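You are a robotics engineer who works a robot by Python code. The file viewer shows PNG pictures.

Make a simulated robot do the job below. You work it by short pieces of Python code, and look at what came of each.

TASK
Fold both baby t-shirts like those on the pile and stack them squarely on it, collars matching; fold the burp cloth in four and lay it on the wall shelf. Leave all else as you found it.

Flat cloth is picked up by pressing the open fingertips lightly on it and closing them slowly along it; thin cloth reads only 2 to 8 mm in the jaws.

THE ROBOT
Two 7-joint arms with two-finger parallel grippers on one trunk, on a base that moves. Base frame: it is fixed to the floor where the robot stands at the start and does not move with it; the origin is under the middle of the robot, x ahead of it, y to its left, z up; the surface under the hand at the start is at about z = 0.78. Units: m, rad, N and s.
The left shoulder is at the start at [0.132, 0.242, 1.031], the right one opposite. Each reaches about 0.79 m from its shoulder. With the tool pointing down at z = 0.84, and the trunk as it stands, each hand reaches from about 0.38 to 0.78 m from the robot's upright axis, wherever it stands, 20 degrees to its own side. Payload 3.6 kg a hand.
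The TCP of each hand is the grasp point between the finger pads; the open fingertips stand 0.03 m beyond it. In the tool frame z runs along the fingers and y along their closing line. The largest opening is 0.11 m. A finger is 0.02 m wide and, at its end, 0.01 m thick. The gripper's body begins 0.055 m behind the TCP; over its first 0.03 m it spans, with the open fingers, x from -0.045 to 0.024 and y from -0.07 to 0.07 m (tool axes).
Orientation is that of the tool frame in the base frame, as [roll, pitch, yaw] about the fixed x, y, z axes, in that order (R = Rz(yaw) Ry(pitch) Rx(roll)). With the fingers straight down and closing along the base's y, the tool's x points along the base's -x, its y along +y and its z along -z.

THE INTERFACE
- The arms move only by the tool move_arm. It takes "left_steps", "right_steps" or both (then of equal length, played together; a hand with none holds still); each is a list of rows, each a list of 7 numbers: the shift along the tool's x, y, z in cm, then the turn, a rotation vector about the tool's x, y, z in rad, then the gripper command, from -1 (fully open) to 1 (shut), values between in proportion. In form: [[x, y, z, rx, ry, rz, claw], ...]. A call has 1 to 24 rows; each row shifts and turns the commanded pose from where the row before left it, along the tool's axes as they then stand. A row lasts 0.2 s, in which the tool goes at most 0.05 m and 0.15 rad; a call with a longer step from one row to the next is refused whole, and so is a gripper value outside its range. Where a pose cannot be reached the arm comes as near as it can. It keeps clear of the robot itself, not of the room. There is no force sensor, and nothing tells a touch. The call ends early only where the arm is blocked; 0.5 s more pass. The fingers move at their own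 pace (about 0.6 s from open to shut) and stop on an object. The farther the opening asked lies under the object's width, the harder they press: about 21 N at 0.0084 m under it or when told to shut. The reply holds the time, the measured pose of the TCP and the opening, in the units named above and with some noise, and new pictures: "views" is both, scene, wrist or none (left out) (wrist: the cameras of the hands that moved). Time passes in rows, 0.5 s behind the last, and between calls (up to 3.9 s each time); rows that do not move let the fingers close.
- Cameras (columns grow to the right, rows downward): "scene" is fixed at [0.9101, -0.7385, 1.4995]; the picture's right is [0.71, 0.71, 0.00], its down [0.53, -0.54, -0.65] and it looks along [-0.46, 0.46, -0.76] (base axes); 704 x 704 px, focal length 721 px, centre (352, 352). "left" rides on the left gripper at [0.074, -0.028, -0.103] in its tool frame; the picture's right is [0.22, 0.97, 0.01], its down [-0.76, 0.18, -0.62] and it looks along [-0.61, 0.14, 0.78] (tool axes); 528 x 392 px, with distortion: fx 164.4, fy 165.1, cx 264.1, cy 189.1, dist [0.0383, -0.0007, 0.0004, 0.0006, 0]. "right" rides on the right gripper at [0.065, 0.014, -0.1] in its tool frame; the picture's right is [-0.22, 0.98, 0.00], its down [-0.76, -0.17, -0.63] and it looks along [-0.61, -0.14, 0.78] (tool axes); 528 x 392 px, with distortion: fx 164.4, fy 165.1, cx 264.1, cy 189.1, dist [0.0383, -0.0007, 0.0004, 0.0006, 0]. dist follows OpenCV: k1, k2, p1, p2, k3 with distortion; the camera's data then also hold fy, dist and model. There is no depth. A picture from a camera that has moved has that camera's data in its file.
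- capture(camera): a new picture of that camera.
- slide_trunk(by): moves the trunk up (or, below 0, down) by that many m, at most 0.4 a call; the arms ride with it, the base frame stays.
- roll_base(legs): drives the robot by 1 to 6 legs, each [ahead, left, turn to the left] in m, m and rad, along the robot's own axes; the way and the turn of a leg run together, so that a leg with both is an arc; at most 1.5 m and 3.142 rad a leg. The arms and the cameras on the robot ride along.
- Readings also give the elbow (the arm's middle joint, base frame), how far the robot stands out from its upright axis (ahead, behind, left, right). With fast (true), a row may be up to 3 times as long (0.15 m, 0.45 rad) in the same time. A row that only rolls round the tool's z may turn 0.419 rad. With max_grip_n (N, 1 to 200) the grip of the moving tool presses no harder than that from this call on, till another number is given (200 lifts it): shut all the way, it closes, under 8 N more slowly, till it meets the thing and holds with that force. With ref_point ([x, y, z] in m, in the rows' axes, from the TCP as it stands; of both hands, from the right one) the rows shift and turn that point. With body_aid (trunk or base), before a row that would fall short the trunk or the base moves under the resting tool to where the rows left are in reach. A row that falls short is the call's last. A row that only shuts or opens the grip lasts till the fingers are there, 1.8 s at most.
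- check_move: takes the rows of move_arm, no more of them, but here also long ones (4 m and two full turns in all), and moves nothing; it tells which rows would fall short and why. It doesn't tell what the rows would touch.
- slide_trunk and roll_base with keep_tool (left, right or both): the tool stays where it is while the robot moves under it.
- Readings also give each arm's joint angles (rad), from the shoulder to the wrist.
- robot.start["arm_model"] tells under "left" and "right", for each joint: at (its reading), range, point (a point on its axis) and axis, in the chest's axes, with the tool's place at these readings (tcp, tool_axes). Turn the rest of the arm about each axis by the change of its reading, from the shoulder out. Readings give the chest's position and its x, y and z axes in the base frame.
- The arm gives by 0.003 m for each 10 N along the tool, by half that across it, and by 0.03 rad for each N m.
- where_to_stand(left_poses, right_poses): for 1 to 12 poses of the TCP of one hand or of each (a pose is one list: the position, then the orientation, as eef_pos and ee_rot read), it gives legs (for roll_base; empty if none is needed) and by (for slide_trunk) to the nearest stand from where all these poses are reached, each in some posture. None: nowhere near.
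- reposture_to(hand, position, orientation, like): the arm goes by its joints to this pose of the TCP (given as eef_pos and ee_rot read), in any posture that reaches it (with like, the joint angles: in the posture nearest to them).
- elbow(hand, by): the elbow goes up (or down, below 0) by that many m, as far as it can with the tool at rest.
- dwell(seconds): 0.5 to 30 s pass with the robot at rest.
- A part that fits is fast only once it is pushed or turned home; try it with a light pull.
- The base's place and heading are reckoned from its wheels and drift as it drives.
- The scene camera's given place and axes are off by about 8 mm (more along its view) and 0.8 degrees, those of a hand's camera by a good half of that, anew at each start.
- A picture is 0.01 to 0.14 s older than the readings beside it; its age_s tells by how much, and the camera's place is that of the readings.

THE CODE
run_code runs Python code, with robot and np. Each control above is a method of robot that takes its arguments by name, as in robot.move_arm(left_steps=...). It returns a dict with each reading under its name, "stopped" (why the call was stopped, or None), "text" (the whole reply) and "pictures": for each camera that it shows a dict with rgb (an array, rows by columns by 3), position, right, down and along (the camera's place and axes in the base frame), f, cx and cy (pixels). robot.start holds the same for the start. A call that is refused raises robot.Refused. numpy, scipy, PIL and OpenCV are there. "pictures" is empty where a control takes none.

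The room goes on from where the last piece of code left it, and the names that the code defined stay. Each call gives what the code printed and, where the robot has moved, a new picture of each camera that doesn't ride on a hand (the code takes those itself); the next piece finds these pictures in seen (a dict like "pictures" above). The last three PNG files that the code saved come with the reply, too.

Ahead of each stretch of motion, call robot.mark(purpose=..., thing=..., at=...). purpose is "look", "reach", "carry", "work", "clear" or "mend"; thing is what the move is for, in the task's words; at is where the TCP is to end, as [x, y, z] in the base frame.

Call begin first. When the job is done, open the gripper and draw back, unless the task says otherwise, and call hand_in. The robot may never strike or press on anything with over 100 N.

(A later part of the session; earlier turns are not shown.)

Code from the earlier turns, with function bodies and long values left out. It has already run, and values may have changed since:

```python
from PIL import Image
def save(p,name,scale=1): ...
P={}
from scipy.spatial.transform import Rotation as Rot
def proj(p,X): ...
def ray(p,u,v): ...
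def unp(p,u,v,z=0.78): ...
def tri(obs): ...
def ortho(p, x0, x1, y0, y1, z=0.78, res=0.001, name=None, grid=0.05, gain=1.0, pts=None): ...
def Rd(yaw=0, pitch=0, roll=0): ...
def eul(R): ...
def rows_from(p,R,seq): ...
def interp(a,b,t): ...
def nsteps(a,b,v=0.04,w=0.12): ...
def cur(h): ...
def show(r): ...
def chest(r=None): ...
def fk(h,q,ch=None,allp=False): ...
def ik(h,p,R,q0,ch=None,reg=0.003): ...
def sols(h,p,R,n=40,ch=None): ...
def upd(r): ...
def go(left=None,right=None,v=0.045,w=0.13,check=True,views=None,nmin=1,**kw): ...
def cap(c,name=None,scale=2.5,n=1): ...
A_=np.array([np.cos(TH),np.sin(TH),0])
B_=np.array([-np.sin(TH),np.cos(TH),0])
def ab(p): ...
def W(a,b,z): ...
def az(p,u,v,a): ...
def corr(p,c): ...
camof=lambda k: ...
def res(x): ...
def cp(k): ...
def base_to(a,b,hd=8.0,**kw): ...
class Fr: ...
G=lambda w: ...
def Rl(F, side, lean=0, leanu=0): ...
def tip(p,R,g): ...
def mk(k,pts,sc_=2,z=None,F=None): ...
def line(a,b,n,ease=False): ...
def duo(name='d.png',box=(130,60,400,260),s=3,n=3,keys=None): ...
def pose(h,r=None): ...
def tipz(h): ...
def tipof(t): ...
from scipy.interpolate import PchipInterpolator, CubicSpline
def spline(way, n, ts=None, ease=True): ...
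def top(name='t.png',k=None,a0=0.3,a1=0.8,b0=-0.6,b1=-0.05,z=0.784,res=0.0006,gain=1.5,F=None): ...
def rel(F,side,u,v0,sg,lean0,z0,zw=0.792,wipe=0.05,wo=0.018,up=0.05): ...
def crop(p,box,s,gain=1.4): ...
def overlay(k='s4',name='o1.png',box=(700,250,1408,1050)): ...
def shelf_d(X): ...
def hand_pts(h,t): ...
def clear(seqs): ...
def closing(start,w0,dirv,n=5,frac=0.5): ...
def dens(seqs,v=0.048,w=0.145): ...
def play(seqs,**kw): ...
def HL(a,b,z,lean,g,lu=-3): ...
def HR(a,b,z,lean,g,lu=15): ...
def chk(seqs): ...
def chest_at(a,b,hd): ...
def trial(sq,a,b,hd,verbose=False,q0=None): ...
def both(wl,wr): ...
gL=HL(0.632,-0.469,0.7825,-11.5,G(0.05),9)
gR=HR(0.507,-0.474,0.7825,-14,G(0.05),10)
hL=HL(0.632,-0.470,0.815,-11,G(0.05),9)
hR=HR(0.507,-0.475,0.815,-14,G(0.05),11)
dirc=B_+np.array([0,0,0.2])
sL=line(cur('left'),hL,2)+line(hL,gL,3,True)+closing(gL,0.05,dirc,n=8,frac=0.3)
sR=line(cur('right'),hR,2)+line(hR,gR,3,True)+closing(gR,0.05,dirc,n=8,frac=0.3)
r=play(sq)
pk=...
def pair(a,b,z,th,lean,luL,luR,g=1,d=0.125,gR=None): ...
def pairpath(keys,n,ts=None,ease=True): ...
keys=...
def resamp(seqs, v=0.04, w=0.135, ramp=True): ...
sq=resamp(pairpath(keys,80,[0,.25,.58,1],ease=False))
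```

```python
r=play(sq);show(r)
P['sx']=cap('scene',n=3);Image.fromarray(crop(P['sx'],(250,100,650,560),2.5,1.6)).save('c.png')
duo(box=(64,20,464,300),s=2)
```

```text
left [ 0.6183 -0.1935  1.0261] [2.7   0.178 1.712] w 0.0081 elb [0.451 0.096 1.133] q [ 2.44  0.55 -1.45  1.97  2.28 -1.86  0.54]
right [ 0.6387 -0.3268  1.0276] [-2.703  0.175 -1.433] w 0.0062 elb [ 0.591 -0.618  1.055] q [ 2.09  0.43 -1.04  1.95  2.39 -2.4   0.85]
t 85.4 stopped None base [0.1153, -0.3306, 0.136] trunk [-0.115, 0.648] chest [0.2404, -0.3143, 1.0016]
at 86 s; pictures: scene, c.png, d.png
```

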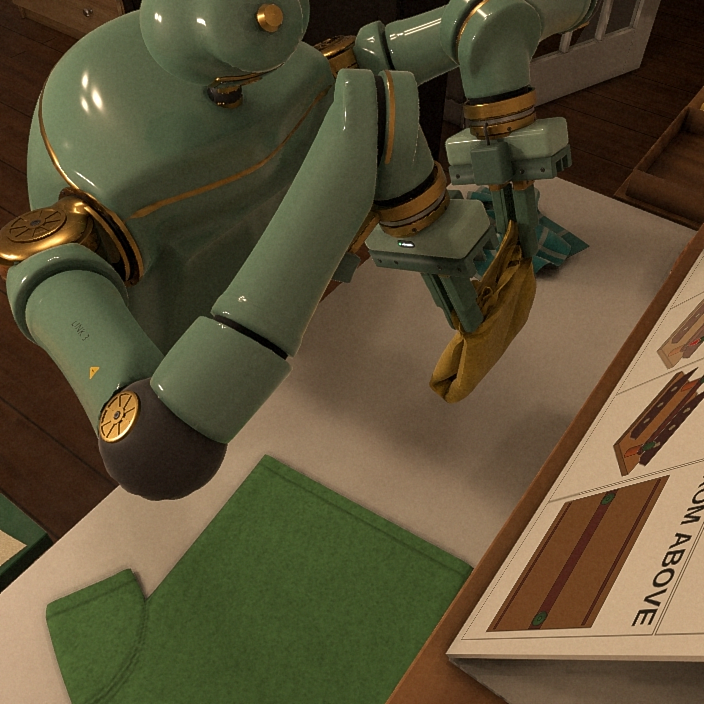

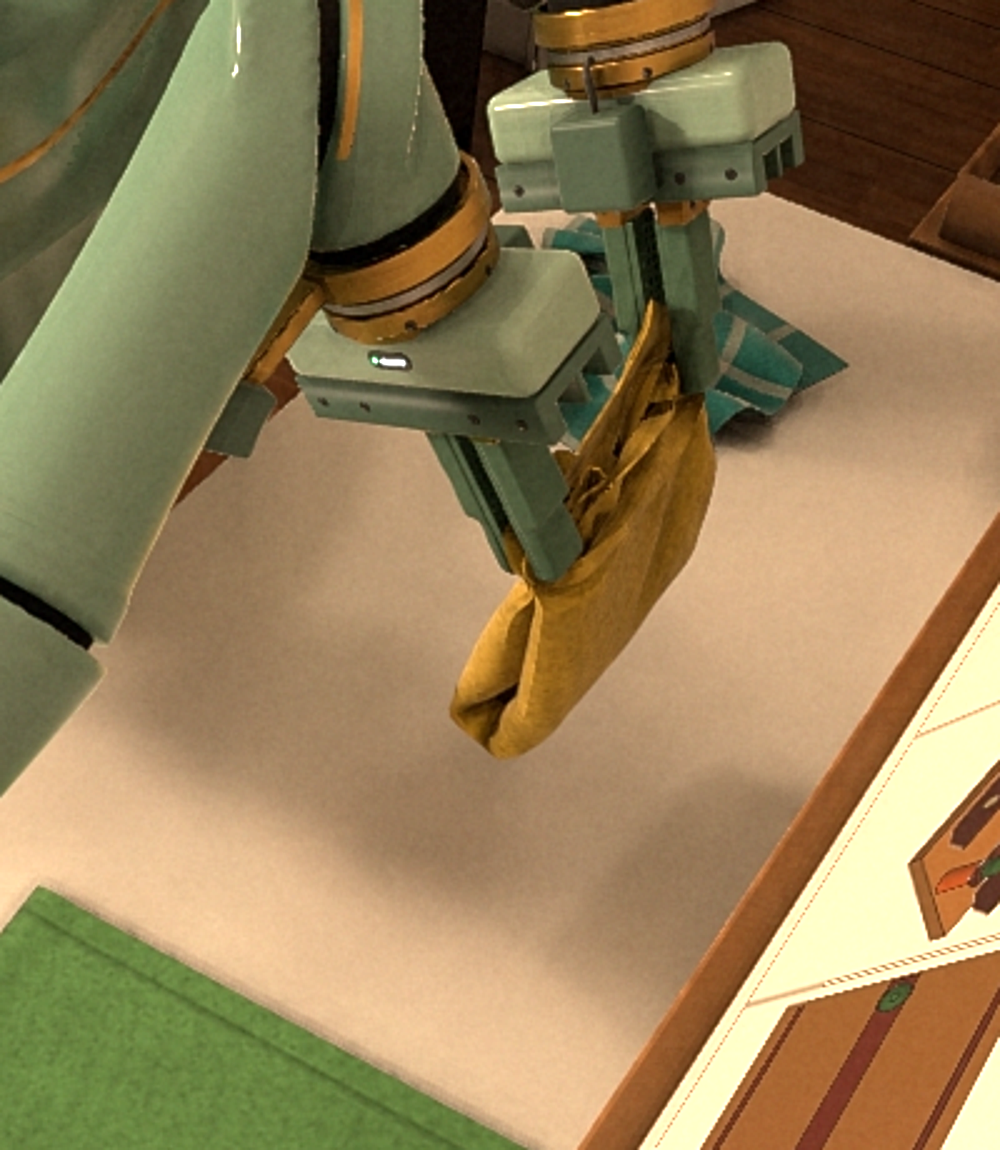

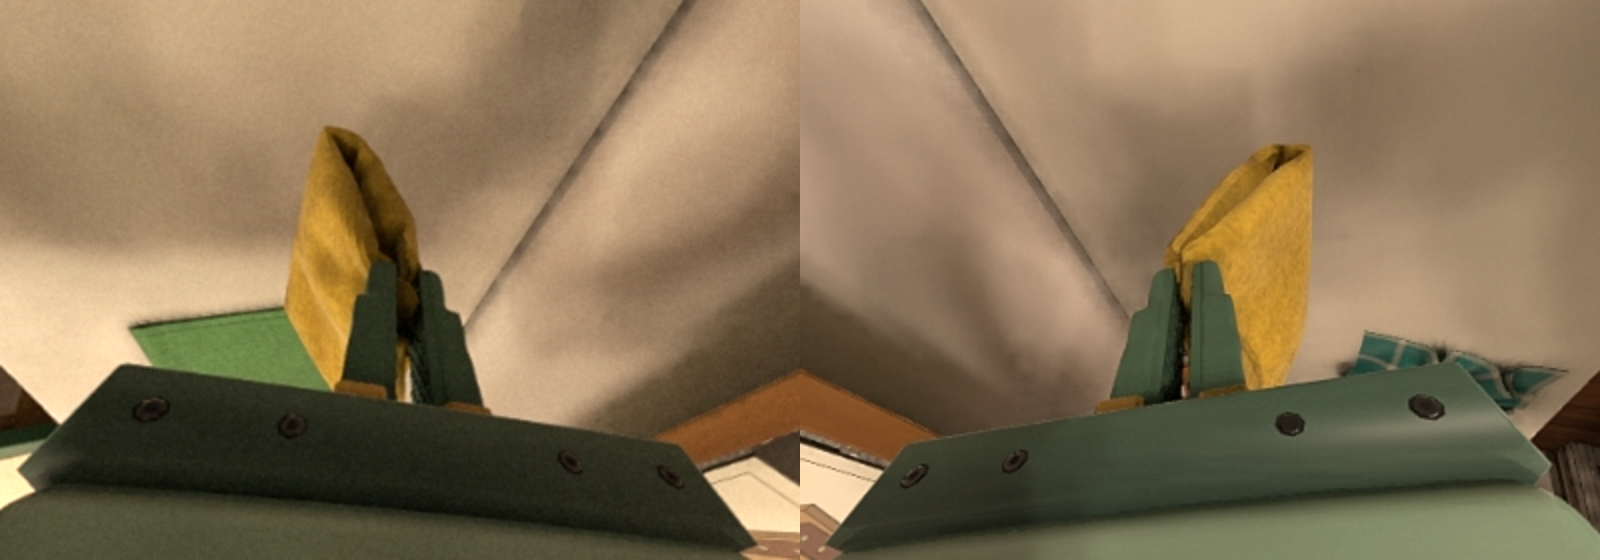

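```python
for a,b in [((250+452/2.5,100+712/2.5),(64+511/2,20+148/2)),((250+500/2.5,100+757/2.5),(64+470/2,20+146/2))]:
    X,e=tri([(cp('sx'),*a),(cp('rx'),*b)]);print(ab(X),e)
print(ab(tipz('left')),ab(tipz('right')))
r=base_to(0.066,0.066,hd=8.0);show(r)
duo(box=(0,0,528,392),s=1.5,keys=['l10','r10'])
a=top(None,'l10',0.6,0.97,-0.08,0.22,z=0.809,res=0.0005,gain=1.3);b=top(None,'r10',0.6,0.97,-0.08,0.22,z=0.809,res=0.0005,gain=1.3)
Image.fromarray(np.hstack([a,b])).save('t.png');print(ab(tipz('left')),ab(tipz('right')))
```

```text
[ 0.57296165 -0.40545103  0.88064967] [np.float64(0.001183415949840408), np.float64(0.0011834159498404506)]
[ 0.5999014  -0.40642543  0.87056661] [np.float64(0.0010456747816072586), np.float64(0.0010456747816073465)]
[ 0.59818171 -0.28244966  0.99940637] [ 0.59975105 -0.40780392  1.00085433]
base [0.0582 0.0643 0.    ] 7.219268218648373 None
left [0.5607 0.2099 1.0267] [2.7   0.178 1.704] w 0.0081 elb [0.395 0.5   1.133] q [ 2.44  0.54 -1.45  1.97  2.28 -1.86  0.53]
right [0.5797 0.0766 1.0274] [-2.704  0.175 -1.441] w 0.0062 elb [ 0.53  -0.215  1.055] q [ 2.09  0.43 -1.04  1.95  2.39 -2.4   0.85]
t 88.8 stopped None base [0.0487, 0.0718, 0.126] trunk [-0.115, 0.648] chest [0.1815, 0.0912, 1.0016]
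[0.59724603 0.12493837 1.00000637] [ 5.97477756e-01 -2.18225231e-04  1.00064180e+00]
at 89 s; pictures: scene, d.png, t.png
```

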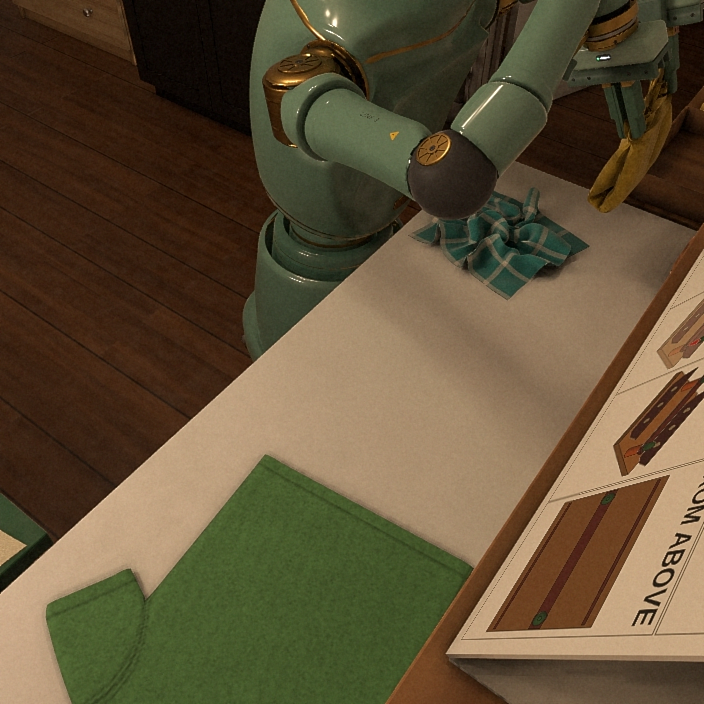

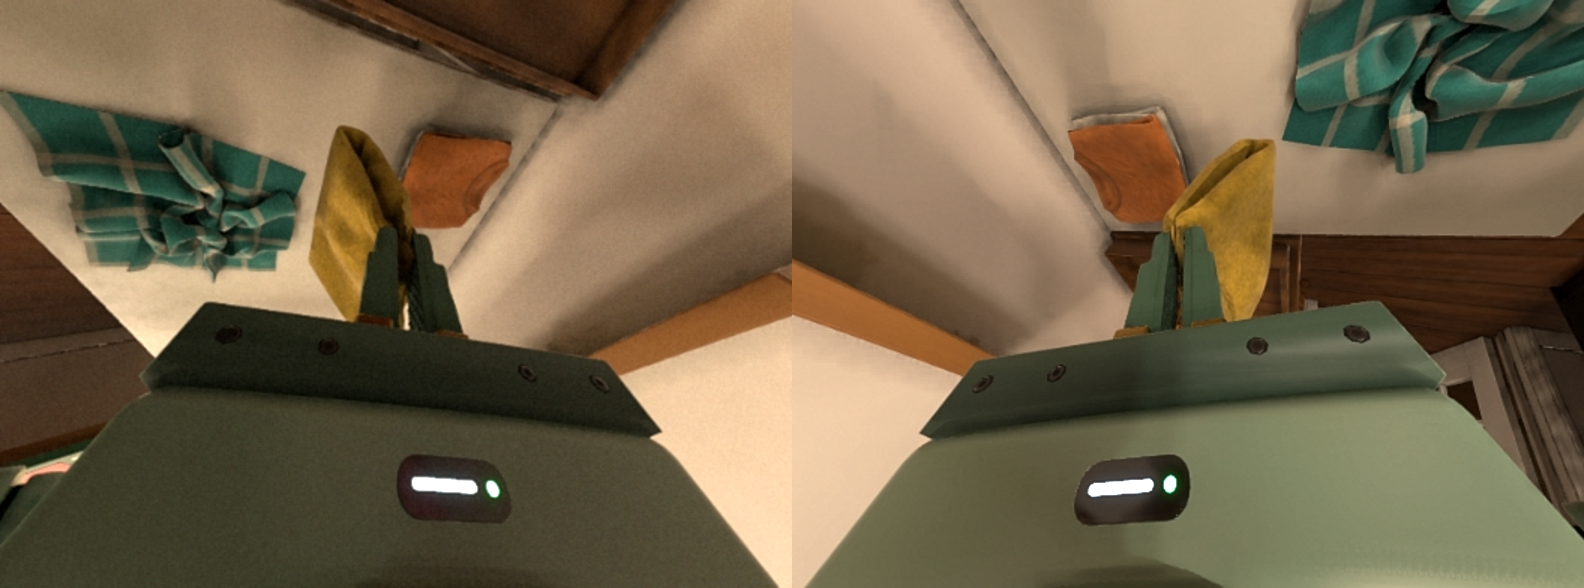

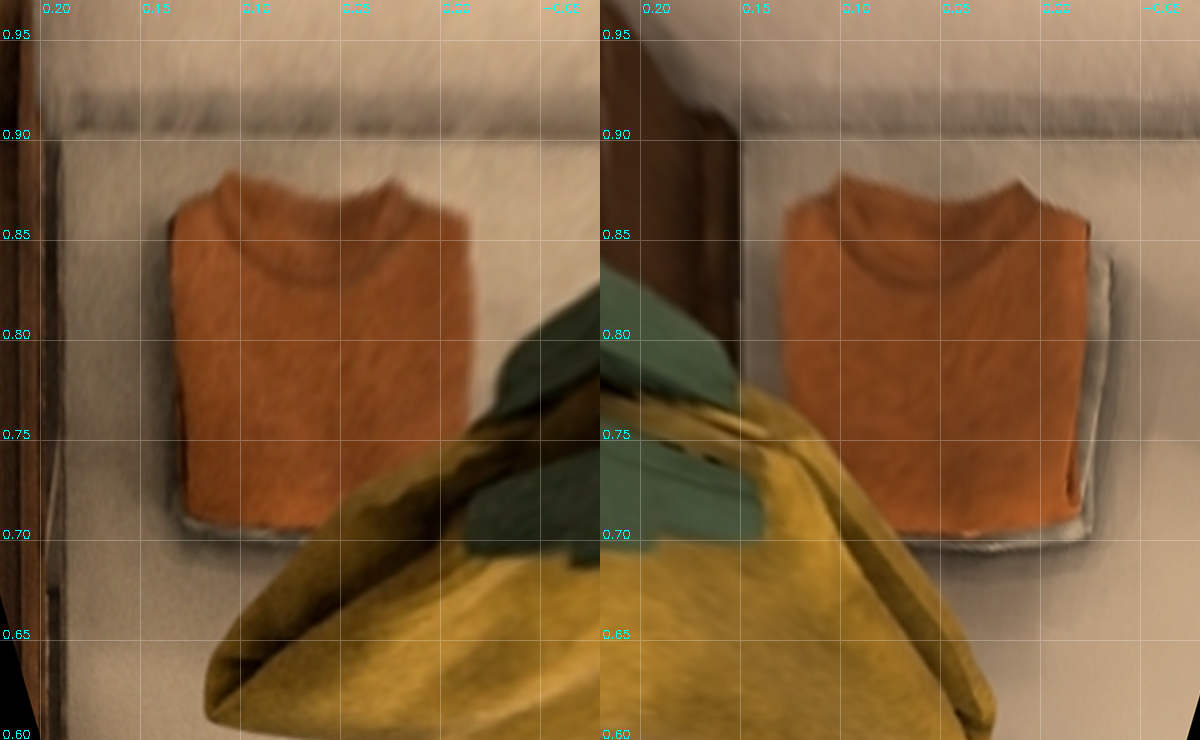

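```python
b0=0.056
keys=[(0.597,0.062,1.0,90,25,-10,10),(0.68,b0,0.965,90,33,-10,10),(0.726,b0,0.936,90,37,-10,10),(0.77,b0,0.912,90,39,-10,10),(0.812,b0,0.873,90,37,-10,10),(0.838,b0,0.826,90,33,-10,10)]
sq=resamp(pairpath(keys,80,ease=False),v=0.022);clear(sq);chk(sq)
sq=resamp(pairpath(keys[:4],60,ease=False),v=0.022)
robot.mark(purpose='carry',thing='folded yellow t-shirt onto the pile',at=pair(*keys[-1])[0][0].tolist())
r=play(sq);show(r)
duo(box=(100,20,430,260),s=2.4,keys=['l11','r11'])
a=top(None,'l11',0.6,0.97,-0.08,0.22,z=0.809,res=0.0005,gain=1.3);b=top(None,'r11',0.6,0.97,-0.08,0.22,z=0.809,res=0.0005,gain=1.3)
Image.fromarray(np.hstack([a,b])).save('t.png');print(ab(tipz('left')),ab(tipz('right')))
```

```text
left shelf 0.022 table 0.075 wall 0.1
right shelf 0.022 table 0.075 wall 0.1
hands 0.044
every row is in reach
left [0.7274 0.2249 0.935 ] [2.466 0.173 1.709] w 0.0078 elb [0.446 0.471 1.035] q [ 2.06  0.43 -1.47  1.62  1.58 -1.61  0.21]
right [0.7456 0.0926 0.9347] [-2.463  0.173 -1.433] w 0.0062 elb [ 0.531 -0.157  0.906] q [ 1.58  0.22 -0.77  1.63  1.4  -2.18  0.12]
t 92.0 stopped None base [0.0488, 0.0714, 0.126] trunk [-0.115, 0.648] chest [0.1817, 0.0903, 1.0019]
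[0.77037607 0.11742031 0.91193935] [ 0.77006957 -0.00808304  0.9116949 ]
at 92 s; pictures: scene, d.png, t.png
```

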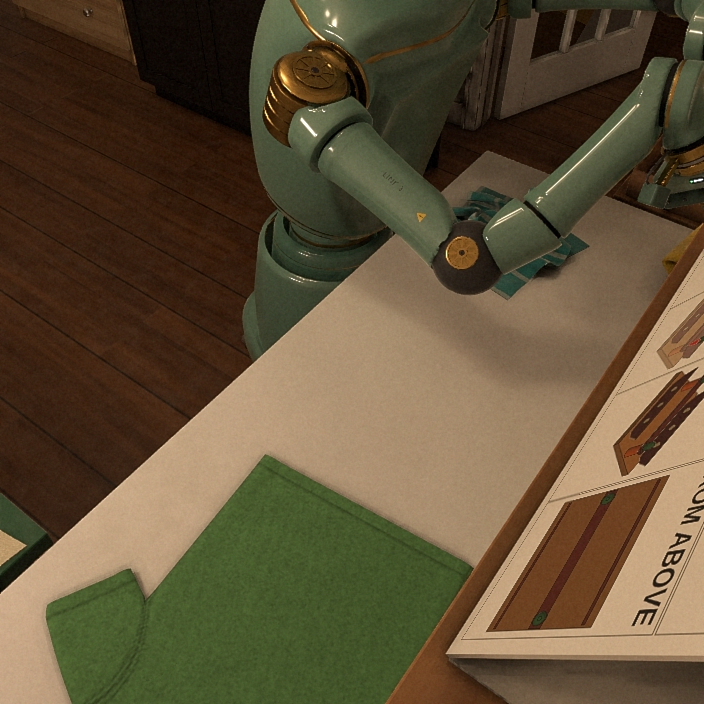

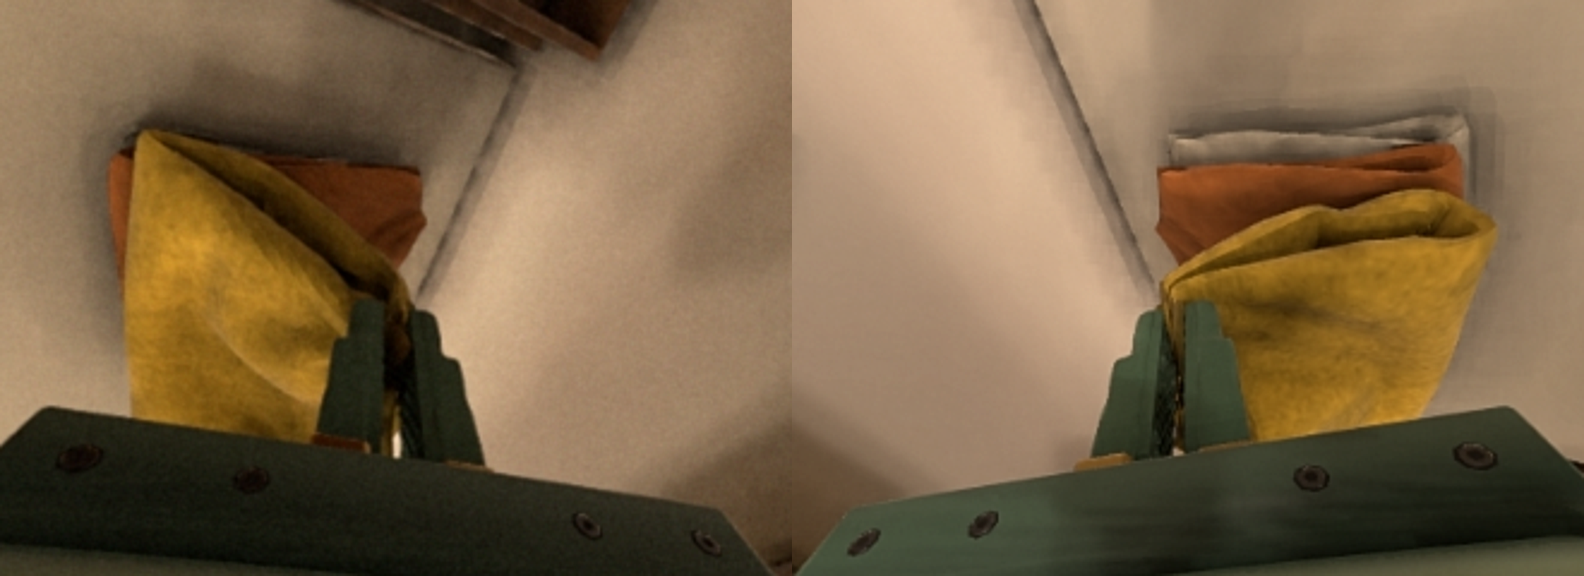

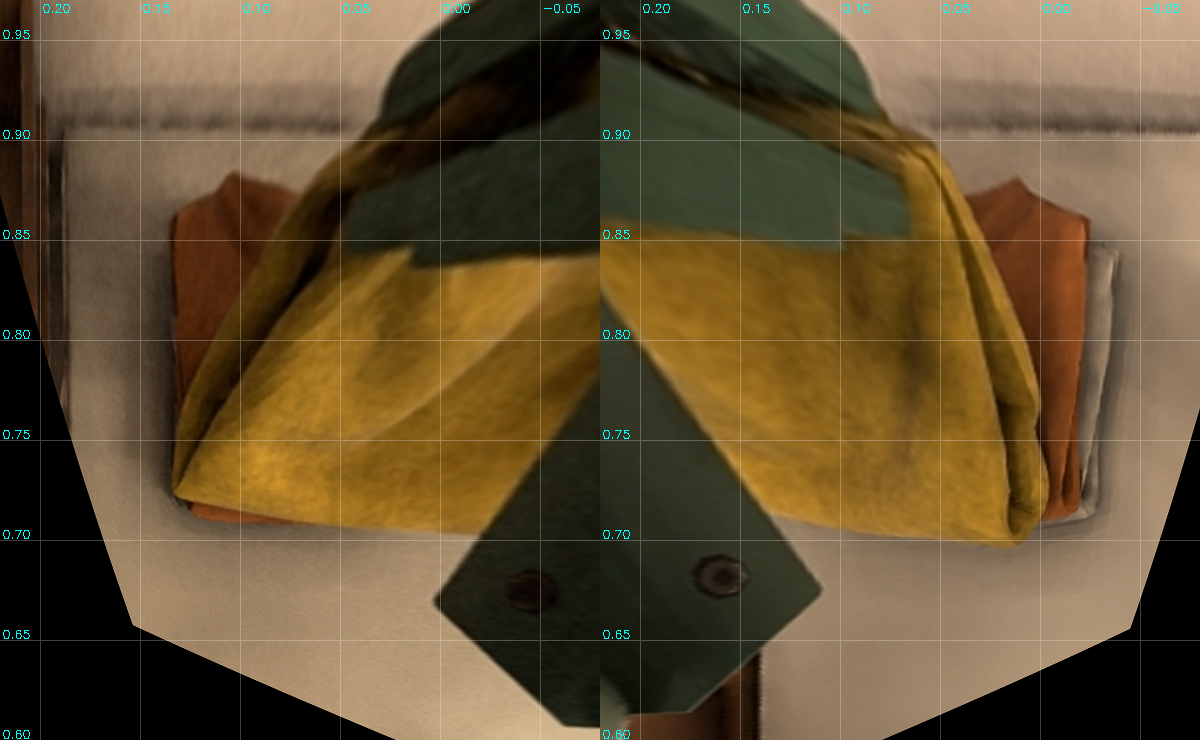

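```python
b0=0.054
keys=[(0.77,0.055,0.912,90,39,-10,10),(0.814,b0,0.872,90,37,-10,10),(0.840,b0,0.826,90,33,-10,10)]
sq=resamp(pairpath(keys,40,ease=False),v=0.02)
for k,w in [((0.845,b0,0.828,90,33,-10,10),0.018),((0.853,b0,0.832,90,33,-10,10),0.028),((0.866,b0,0.833,90,34,-10,10),0.03),((0.879,b0,0.834,90,36,-10,10),0.03),((0.886,b0,0.845,90,40,-10,10),0.03),((0.878,b0,0.865,90,44,-10,10),0.03),((0.85,b0,0.882,90,44,-10,10),0.03),((0.815,b0,0.895,90,42,-10,10),0.03)]:
    l,r_=pair(*k,g=G(w));sq['left'].append(l);sq['right'].append(r_)
clear(sq);r=play(sq);show(r)
duo(box=(100,20,430,260),s=2.4,keys=['l12','r12'])
a=top(None,'l12',0.6,0.97,-0.08,0.22,z=0.82,res=0.0005,gain=1.3);b=top(None,'r12',0.6,0.97,-0.08,0.22,z=0.82,res=0.0005,gain=1.3)
Image.fromarray(np.hstack([a,b])).save('t.png');print(ab(tipz('left')),ab(tipz('right')))
```

```text
left shelf 0.016 table 0.075 wall 0.052
right shelf 0.016 table 0.075 wall 0.052
hands 0.041
left [0.7699 0.2301 0.9167] [2.402 0.178 1.712] w 0.0302 elb [0.455 0.457 1.016] q [ 2.    0.37 -1.46  1.47  1.43 -1.49  0.11]
right [0.7882 0.1003 0.9174] [-2.403  0.171 -1.427] w 0.0305 elb [ 0.529 -0.145  0.901] q [ 1.56  0.18 -0.77  1.47  1.17 -1.94 -0.1 ]
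t 96.1 stopped None base [0.0487, 0.0714, 0.126] trunk [-0.115, 0.648] chest [0.1816, 0.0903, 1.0024]
[0.81465689 0.11681912 0.89488787] [ 0.81466988 -0.00651341  0.89554103]
at 96 s; pictures: scene, d.png, t.png
```

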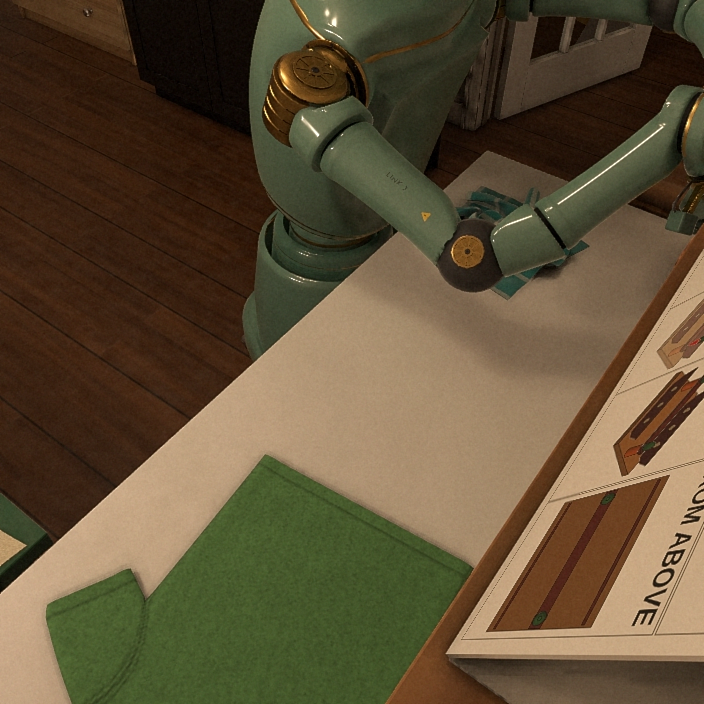

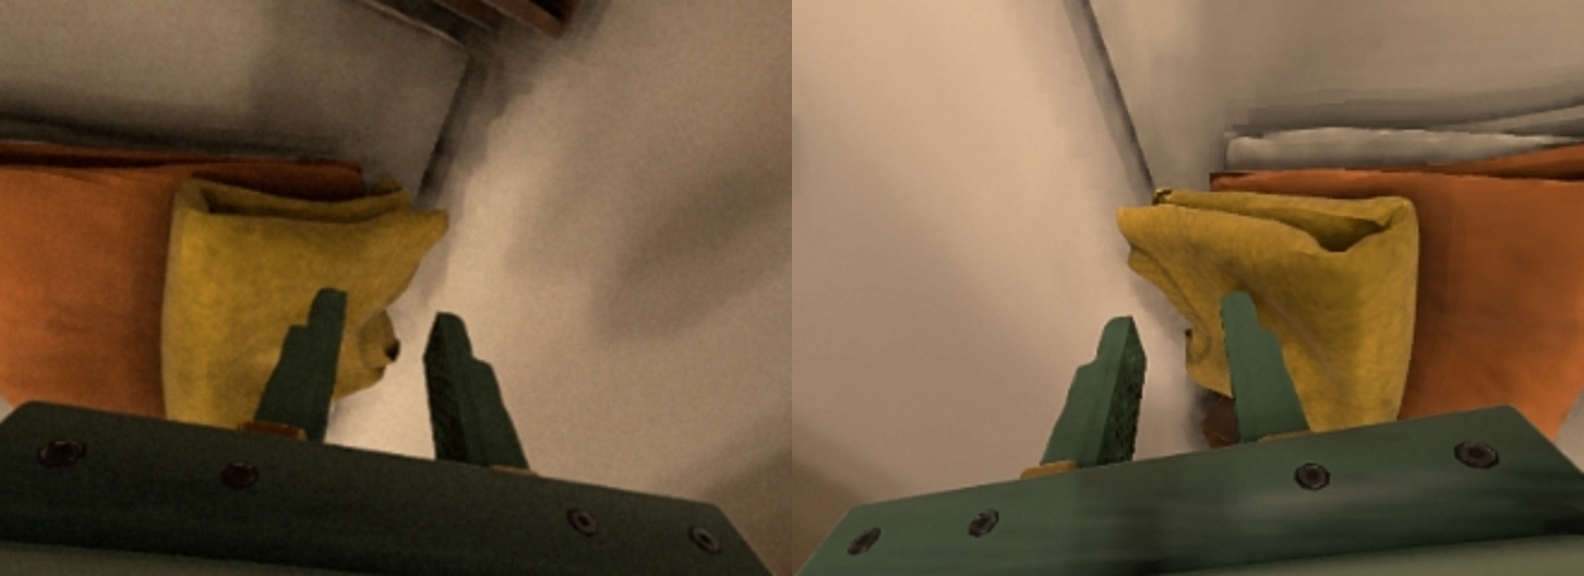

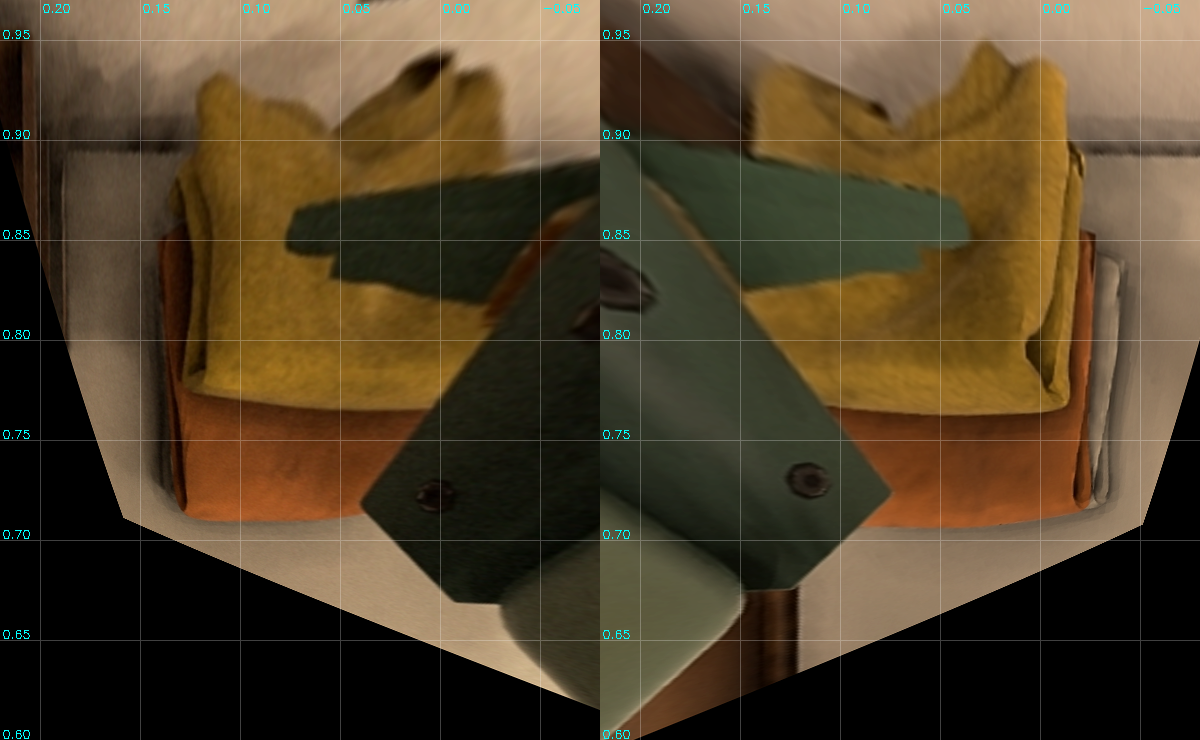

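```python
robot.mark(purpose='mend',thing='folded yellow t-shirt on the pile',at=pair(0.745,b0,0.823,90,28,-10,10)[0][0].tolist())
sq={'left':[],'right':[]}
for k in [(0.81,b0,0.872,90,37,-10,10),(0.807,b0,0.85,90,32,-10,10),(0.805,b0,0.833,90,29,-10,10),(0.805,b0,0.824,90,28,-10,10),(0.80,b0,0.824,90,28,-10,10),(0.79,b0,0.824,90,28,-10,10),(0.78,b0,0.824,90,28,-10,10),(0.772,b0,0.824,90,28,-10,10)]:
    l,r_=pair(*k,g=G(0.003),d=0.11);sq['left'].append(l);sq['right'].append(r_)
clear(sq);r=play(sq,press=('left','right'));show(r)
def pileview(z=0.82,keys=('lx','rx')):
    duo(box=(100,20,430,260),s=2.4,keys=list(keys))
    a=top(None,keys[0],0.6,0.97,-0.08,0.22,z=z,res=0.0005,gain=1.3);b=top(None,keys[1],0.6,0.97,-0.08,0.22,z=z,res=0.0005,gain=1.3)
    Image.fromarray(np.hstack([a,b])).save('t.png');print(ab(tipz('left')),ab(tipz('right')))
pileview()
```

```text
left shelf 0.025 table 0.082 wall 0.123
right shelf 0.025 table 0.082 wall 0.123
hands 0.03
left [0.7361 0.2186 0.8566] [2.636 0.176 1.709] w 0.0 elb [0.456 0.456 0.994] q [ 1.92  0.37 -1.47  1.48  1.61 -1.54  0.08]
right [0.7521 0.0994 0.8584] [-2.634  0.183 -1.429] w 0.0 elb [ 0.52  -0.149  0.878] q [ 1.48  0.19 -0.77  1.49  1.38 -2.08 -0.01]
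t 98.1 stopped None base [0.0488, 0.0714, 0.126] trunk [-0.115, 0.648] chest [0.1801, 0.0902, 1.0027]
[0.77388279 0.10941102 0.83075883] [ 0.77318628 -0.00143674  0.83262026]
at 98 s; pictures: scene, d.png, t.png
```

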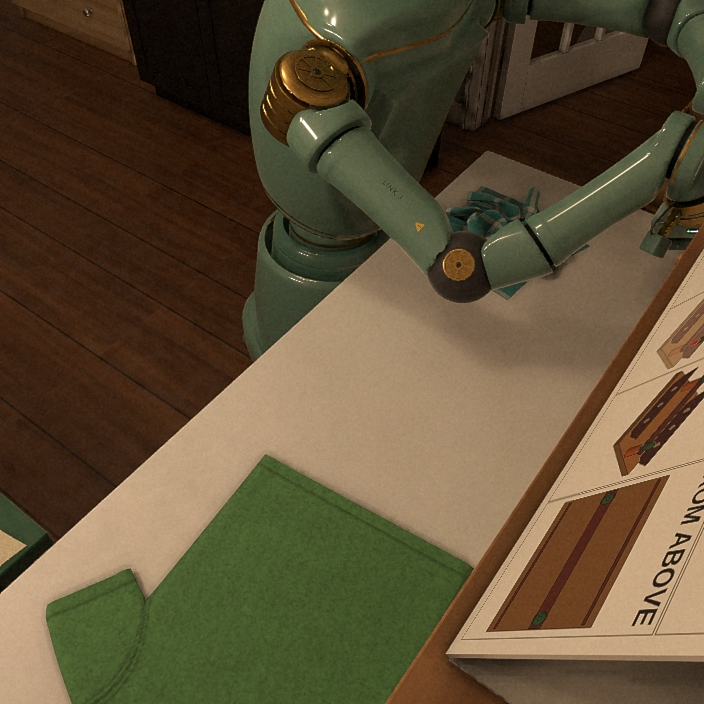

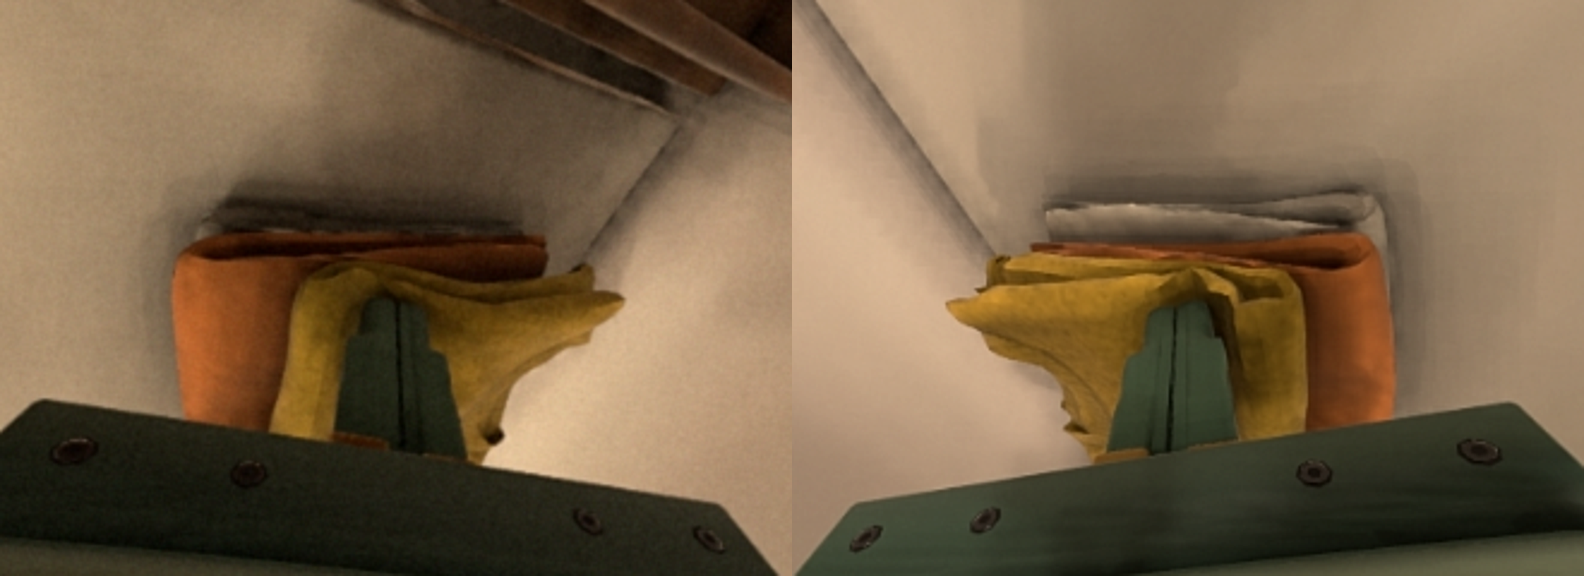

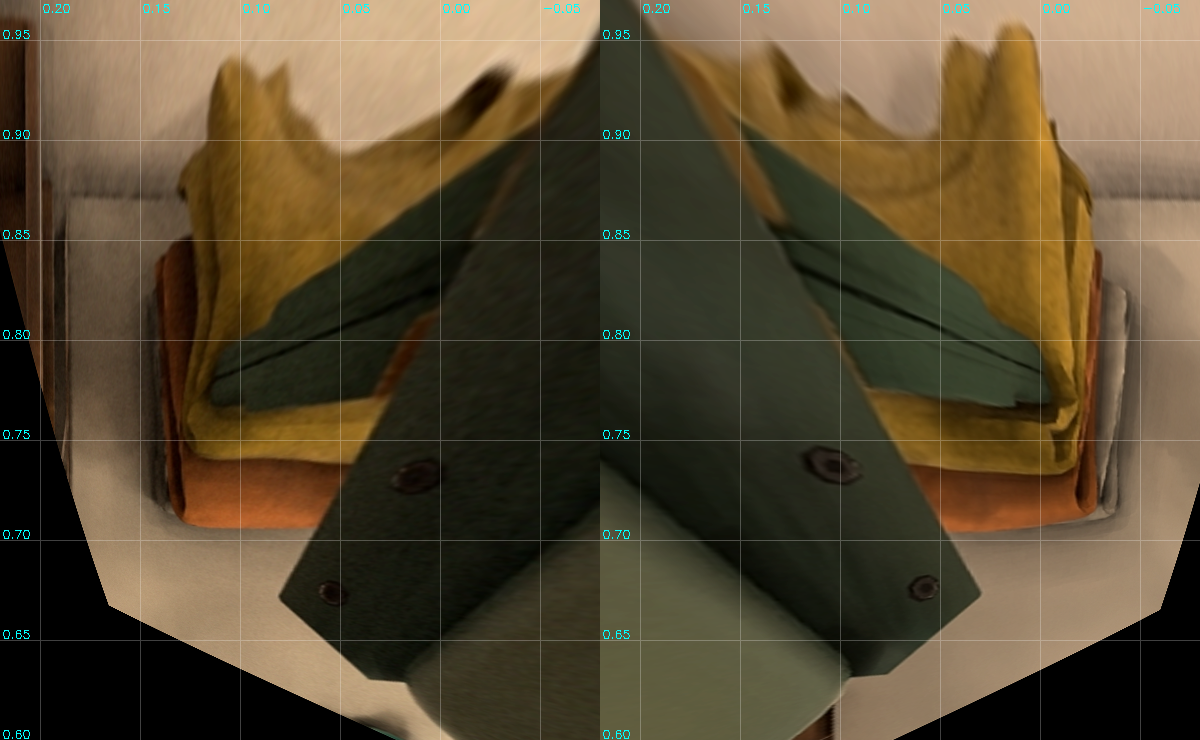

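```python
sq={'left':[],'right':[]}
for k in [(0.767,b0,0.828,90,28,-10,10),(0.757,b0,0.828,90,28,-10,10),(0.748,b0,0.828,90,28,-10,10),(0.742,b0,0.828,90,28,-10,10),(0.742,b0,0.84,90,28,-10,10),(0.745,b0,0.865,90,30,-10,10),(0.755,b0,0.885,90,33,-10,10)]:
    l,r_=pair(*k,g=G(0.003),d=0.11);sq['left'].append(l);sq['right'].append(r_)
clear(sq);r=play(sq);show(r)
pileview(0.826,keys=('l13','r13'))
```

```text
left shelf 0.049 table 0.086 wall 0.161
right shelf 0.049 table 0.086 wall 0.161
hands 0.033
left [0.716  0.2155 0.9097] [2.564 0.171 1.712] w 0.0027 elb [0.45  0.466 1.028] q [ 2.04  0.41 -1.48  1.61  1.66 -1.62  0.21]
right [0.7333 0.0965 0.9097] [-2.569  0.18  -1.431] w 0.003 elb [ 0.528 -0.155  0.897] q [ 1.55  0.21 -0.77  1.62  1.49 -2.24  0.16]
t 100.9 stopped None base [0.0488, 0.0714, 0.126] trunk [-0.115, 0.648] chest [0.182, 0.0904, 1.0015]
[0.75541073 0.10950378 0.88493318] [ 0.7558474  -0.00197778  0.88489241]
at 101 s; pictures: scene, d.png, t.png
```

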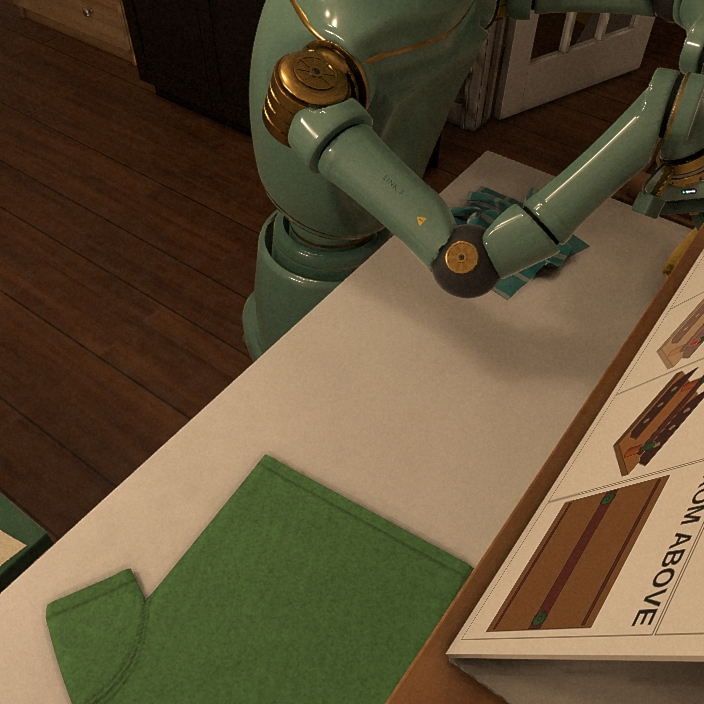

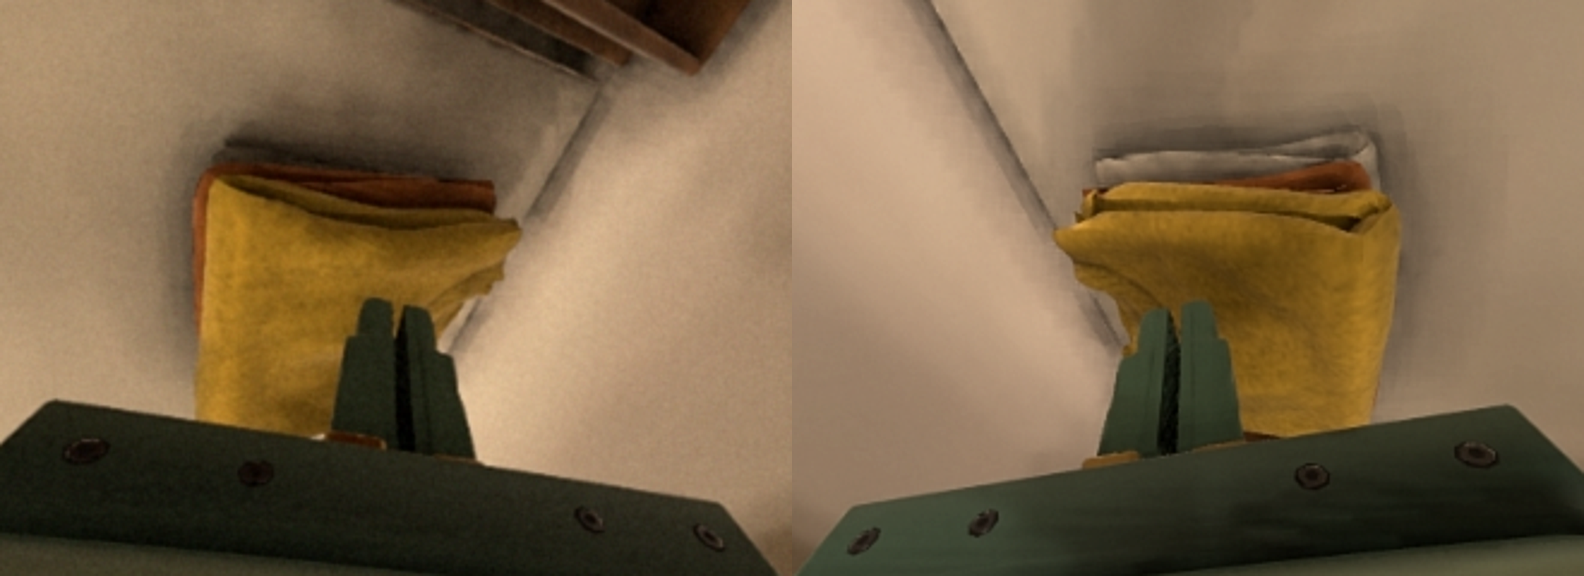

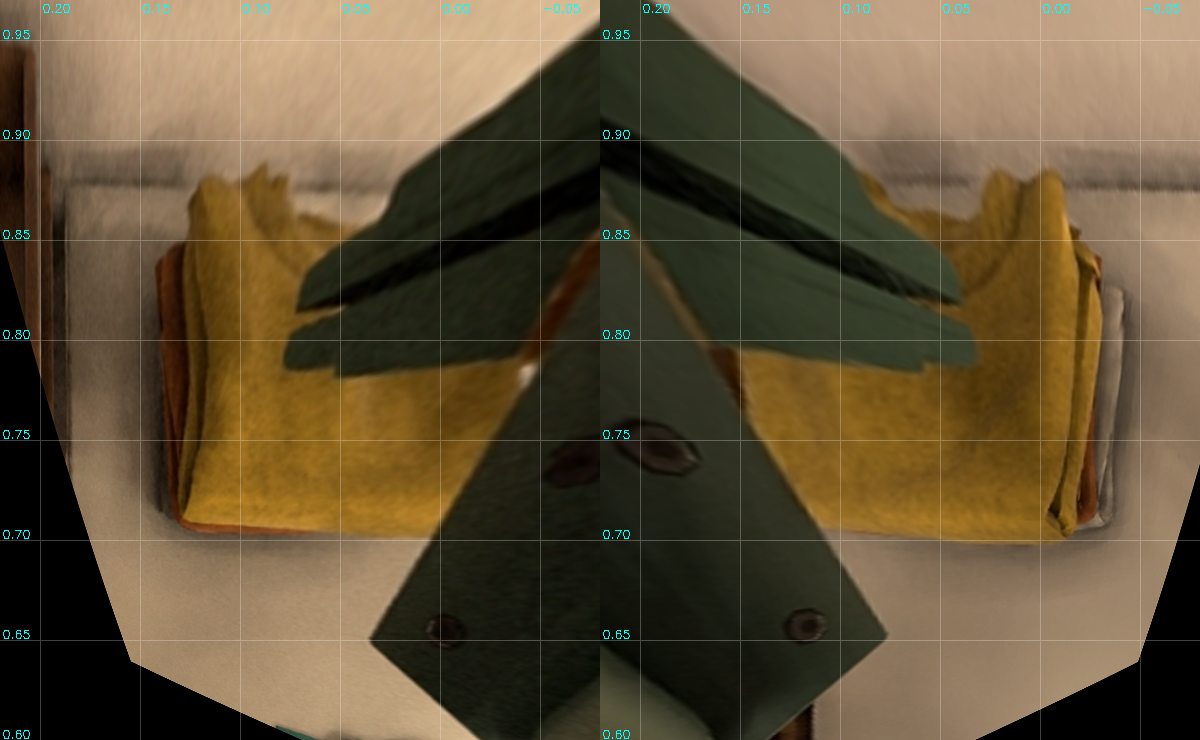

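```python
for uv in [(130,930),(283,535),(0,585),(0,940)]:
    d=ray(cp('r2'),uv[0]/2.5,uv[1]/2.5);o=cp('r2')['position'];print(uv,ab(o+d*(-0.957-o@B_)/(d@B_)).round(3))
FT=Fr(W(0,0,0),B_)   # u = b, v = a
def SL(a,b,z,lean,g,lu=0,yaw=0): return tip(W(a,b,z),Rot.from_euler('z',yaw,degrees=True).as_matrix()@Rl(FT,-1,lean,lu),g)
def SR(a,b,z,lean,g,lu=0,yaw=0): return tip(W(a,b,z),Rot.from_euler('z',yaw,degrees=True).as_matrix()@Rl(FT,1,lean,lu),g)
robot.mark(purpose='clear',thing='pile',at=W(0.63,0.09,0.93).tolist())
sq=both(spline([cur('left'),SL(0.69,0.105,0.905,20,0,-6),SL(0.63,0.09,0.90,5,-1,0)],30,ease=False),spline([cur('right'),SR(0.68,-0.04,0.905,20,G(0.02),6),SR(0.60,-0.10,0.90,5,G(0.03),0)],30,ease=False))
sq=resamp(sq);clear(sq);r=play(sq)
robot.mark(purpose='reach',thing='green t-shirt',at=W(0.575,-0.555,0.81).tolist())
r=base_to(0.0,-0.385);show(r)
duo(box=(0,0,528,392),s=1.5,keys=['l14','r14'])
top('t.png',None,0.3,0.8,-0.9,-0.1,z=0.781,res=0.0007);
```

```text
(130, 930) [ 0.708 -0.957  1.219]
(283, 535) [ 0.697 -0.957  0.917]
(0, 585) [ 0.548 -0.957  1.005]
(0, 940) [ 0.641 -0.957  1.199]
left shelf 0.041 table 0.145 wall 0.191
right shelf 0.044 table 0.146 wall 0.192
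hands 0.041
base [ 0.0047 -0.3851  0.    ] 7.906817572805362 None
left [ 0.6143 -0.275   0.9299] [3.054e+00 2.000e-03 1.722e+00] w 0.1099 elb [ 0.454 -0.027  1.092] q [ 2.26  0.28 -1.6   1.56  2.44 -1.97  0.37]
right [ 0.6124 -0.4672  0.9288] [-3.053e+00 -2.000e-03 -1.426e+00] w 0.0302 elb [ 0.524 -0.732  1.021] q [ 2.    0.65 -1.24  1.89  2.56 -2.4   0.58]
t 105.8 stopped None base [0.0582, -0.3807, 0.138] trunk [-0.116, 0.647] chest [0.1883, -0.3662, 1.0019]
at 106 s; pictures: scene, d.png, t.png
```

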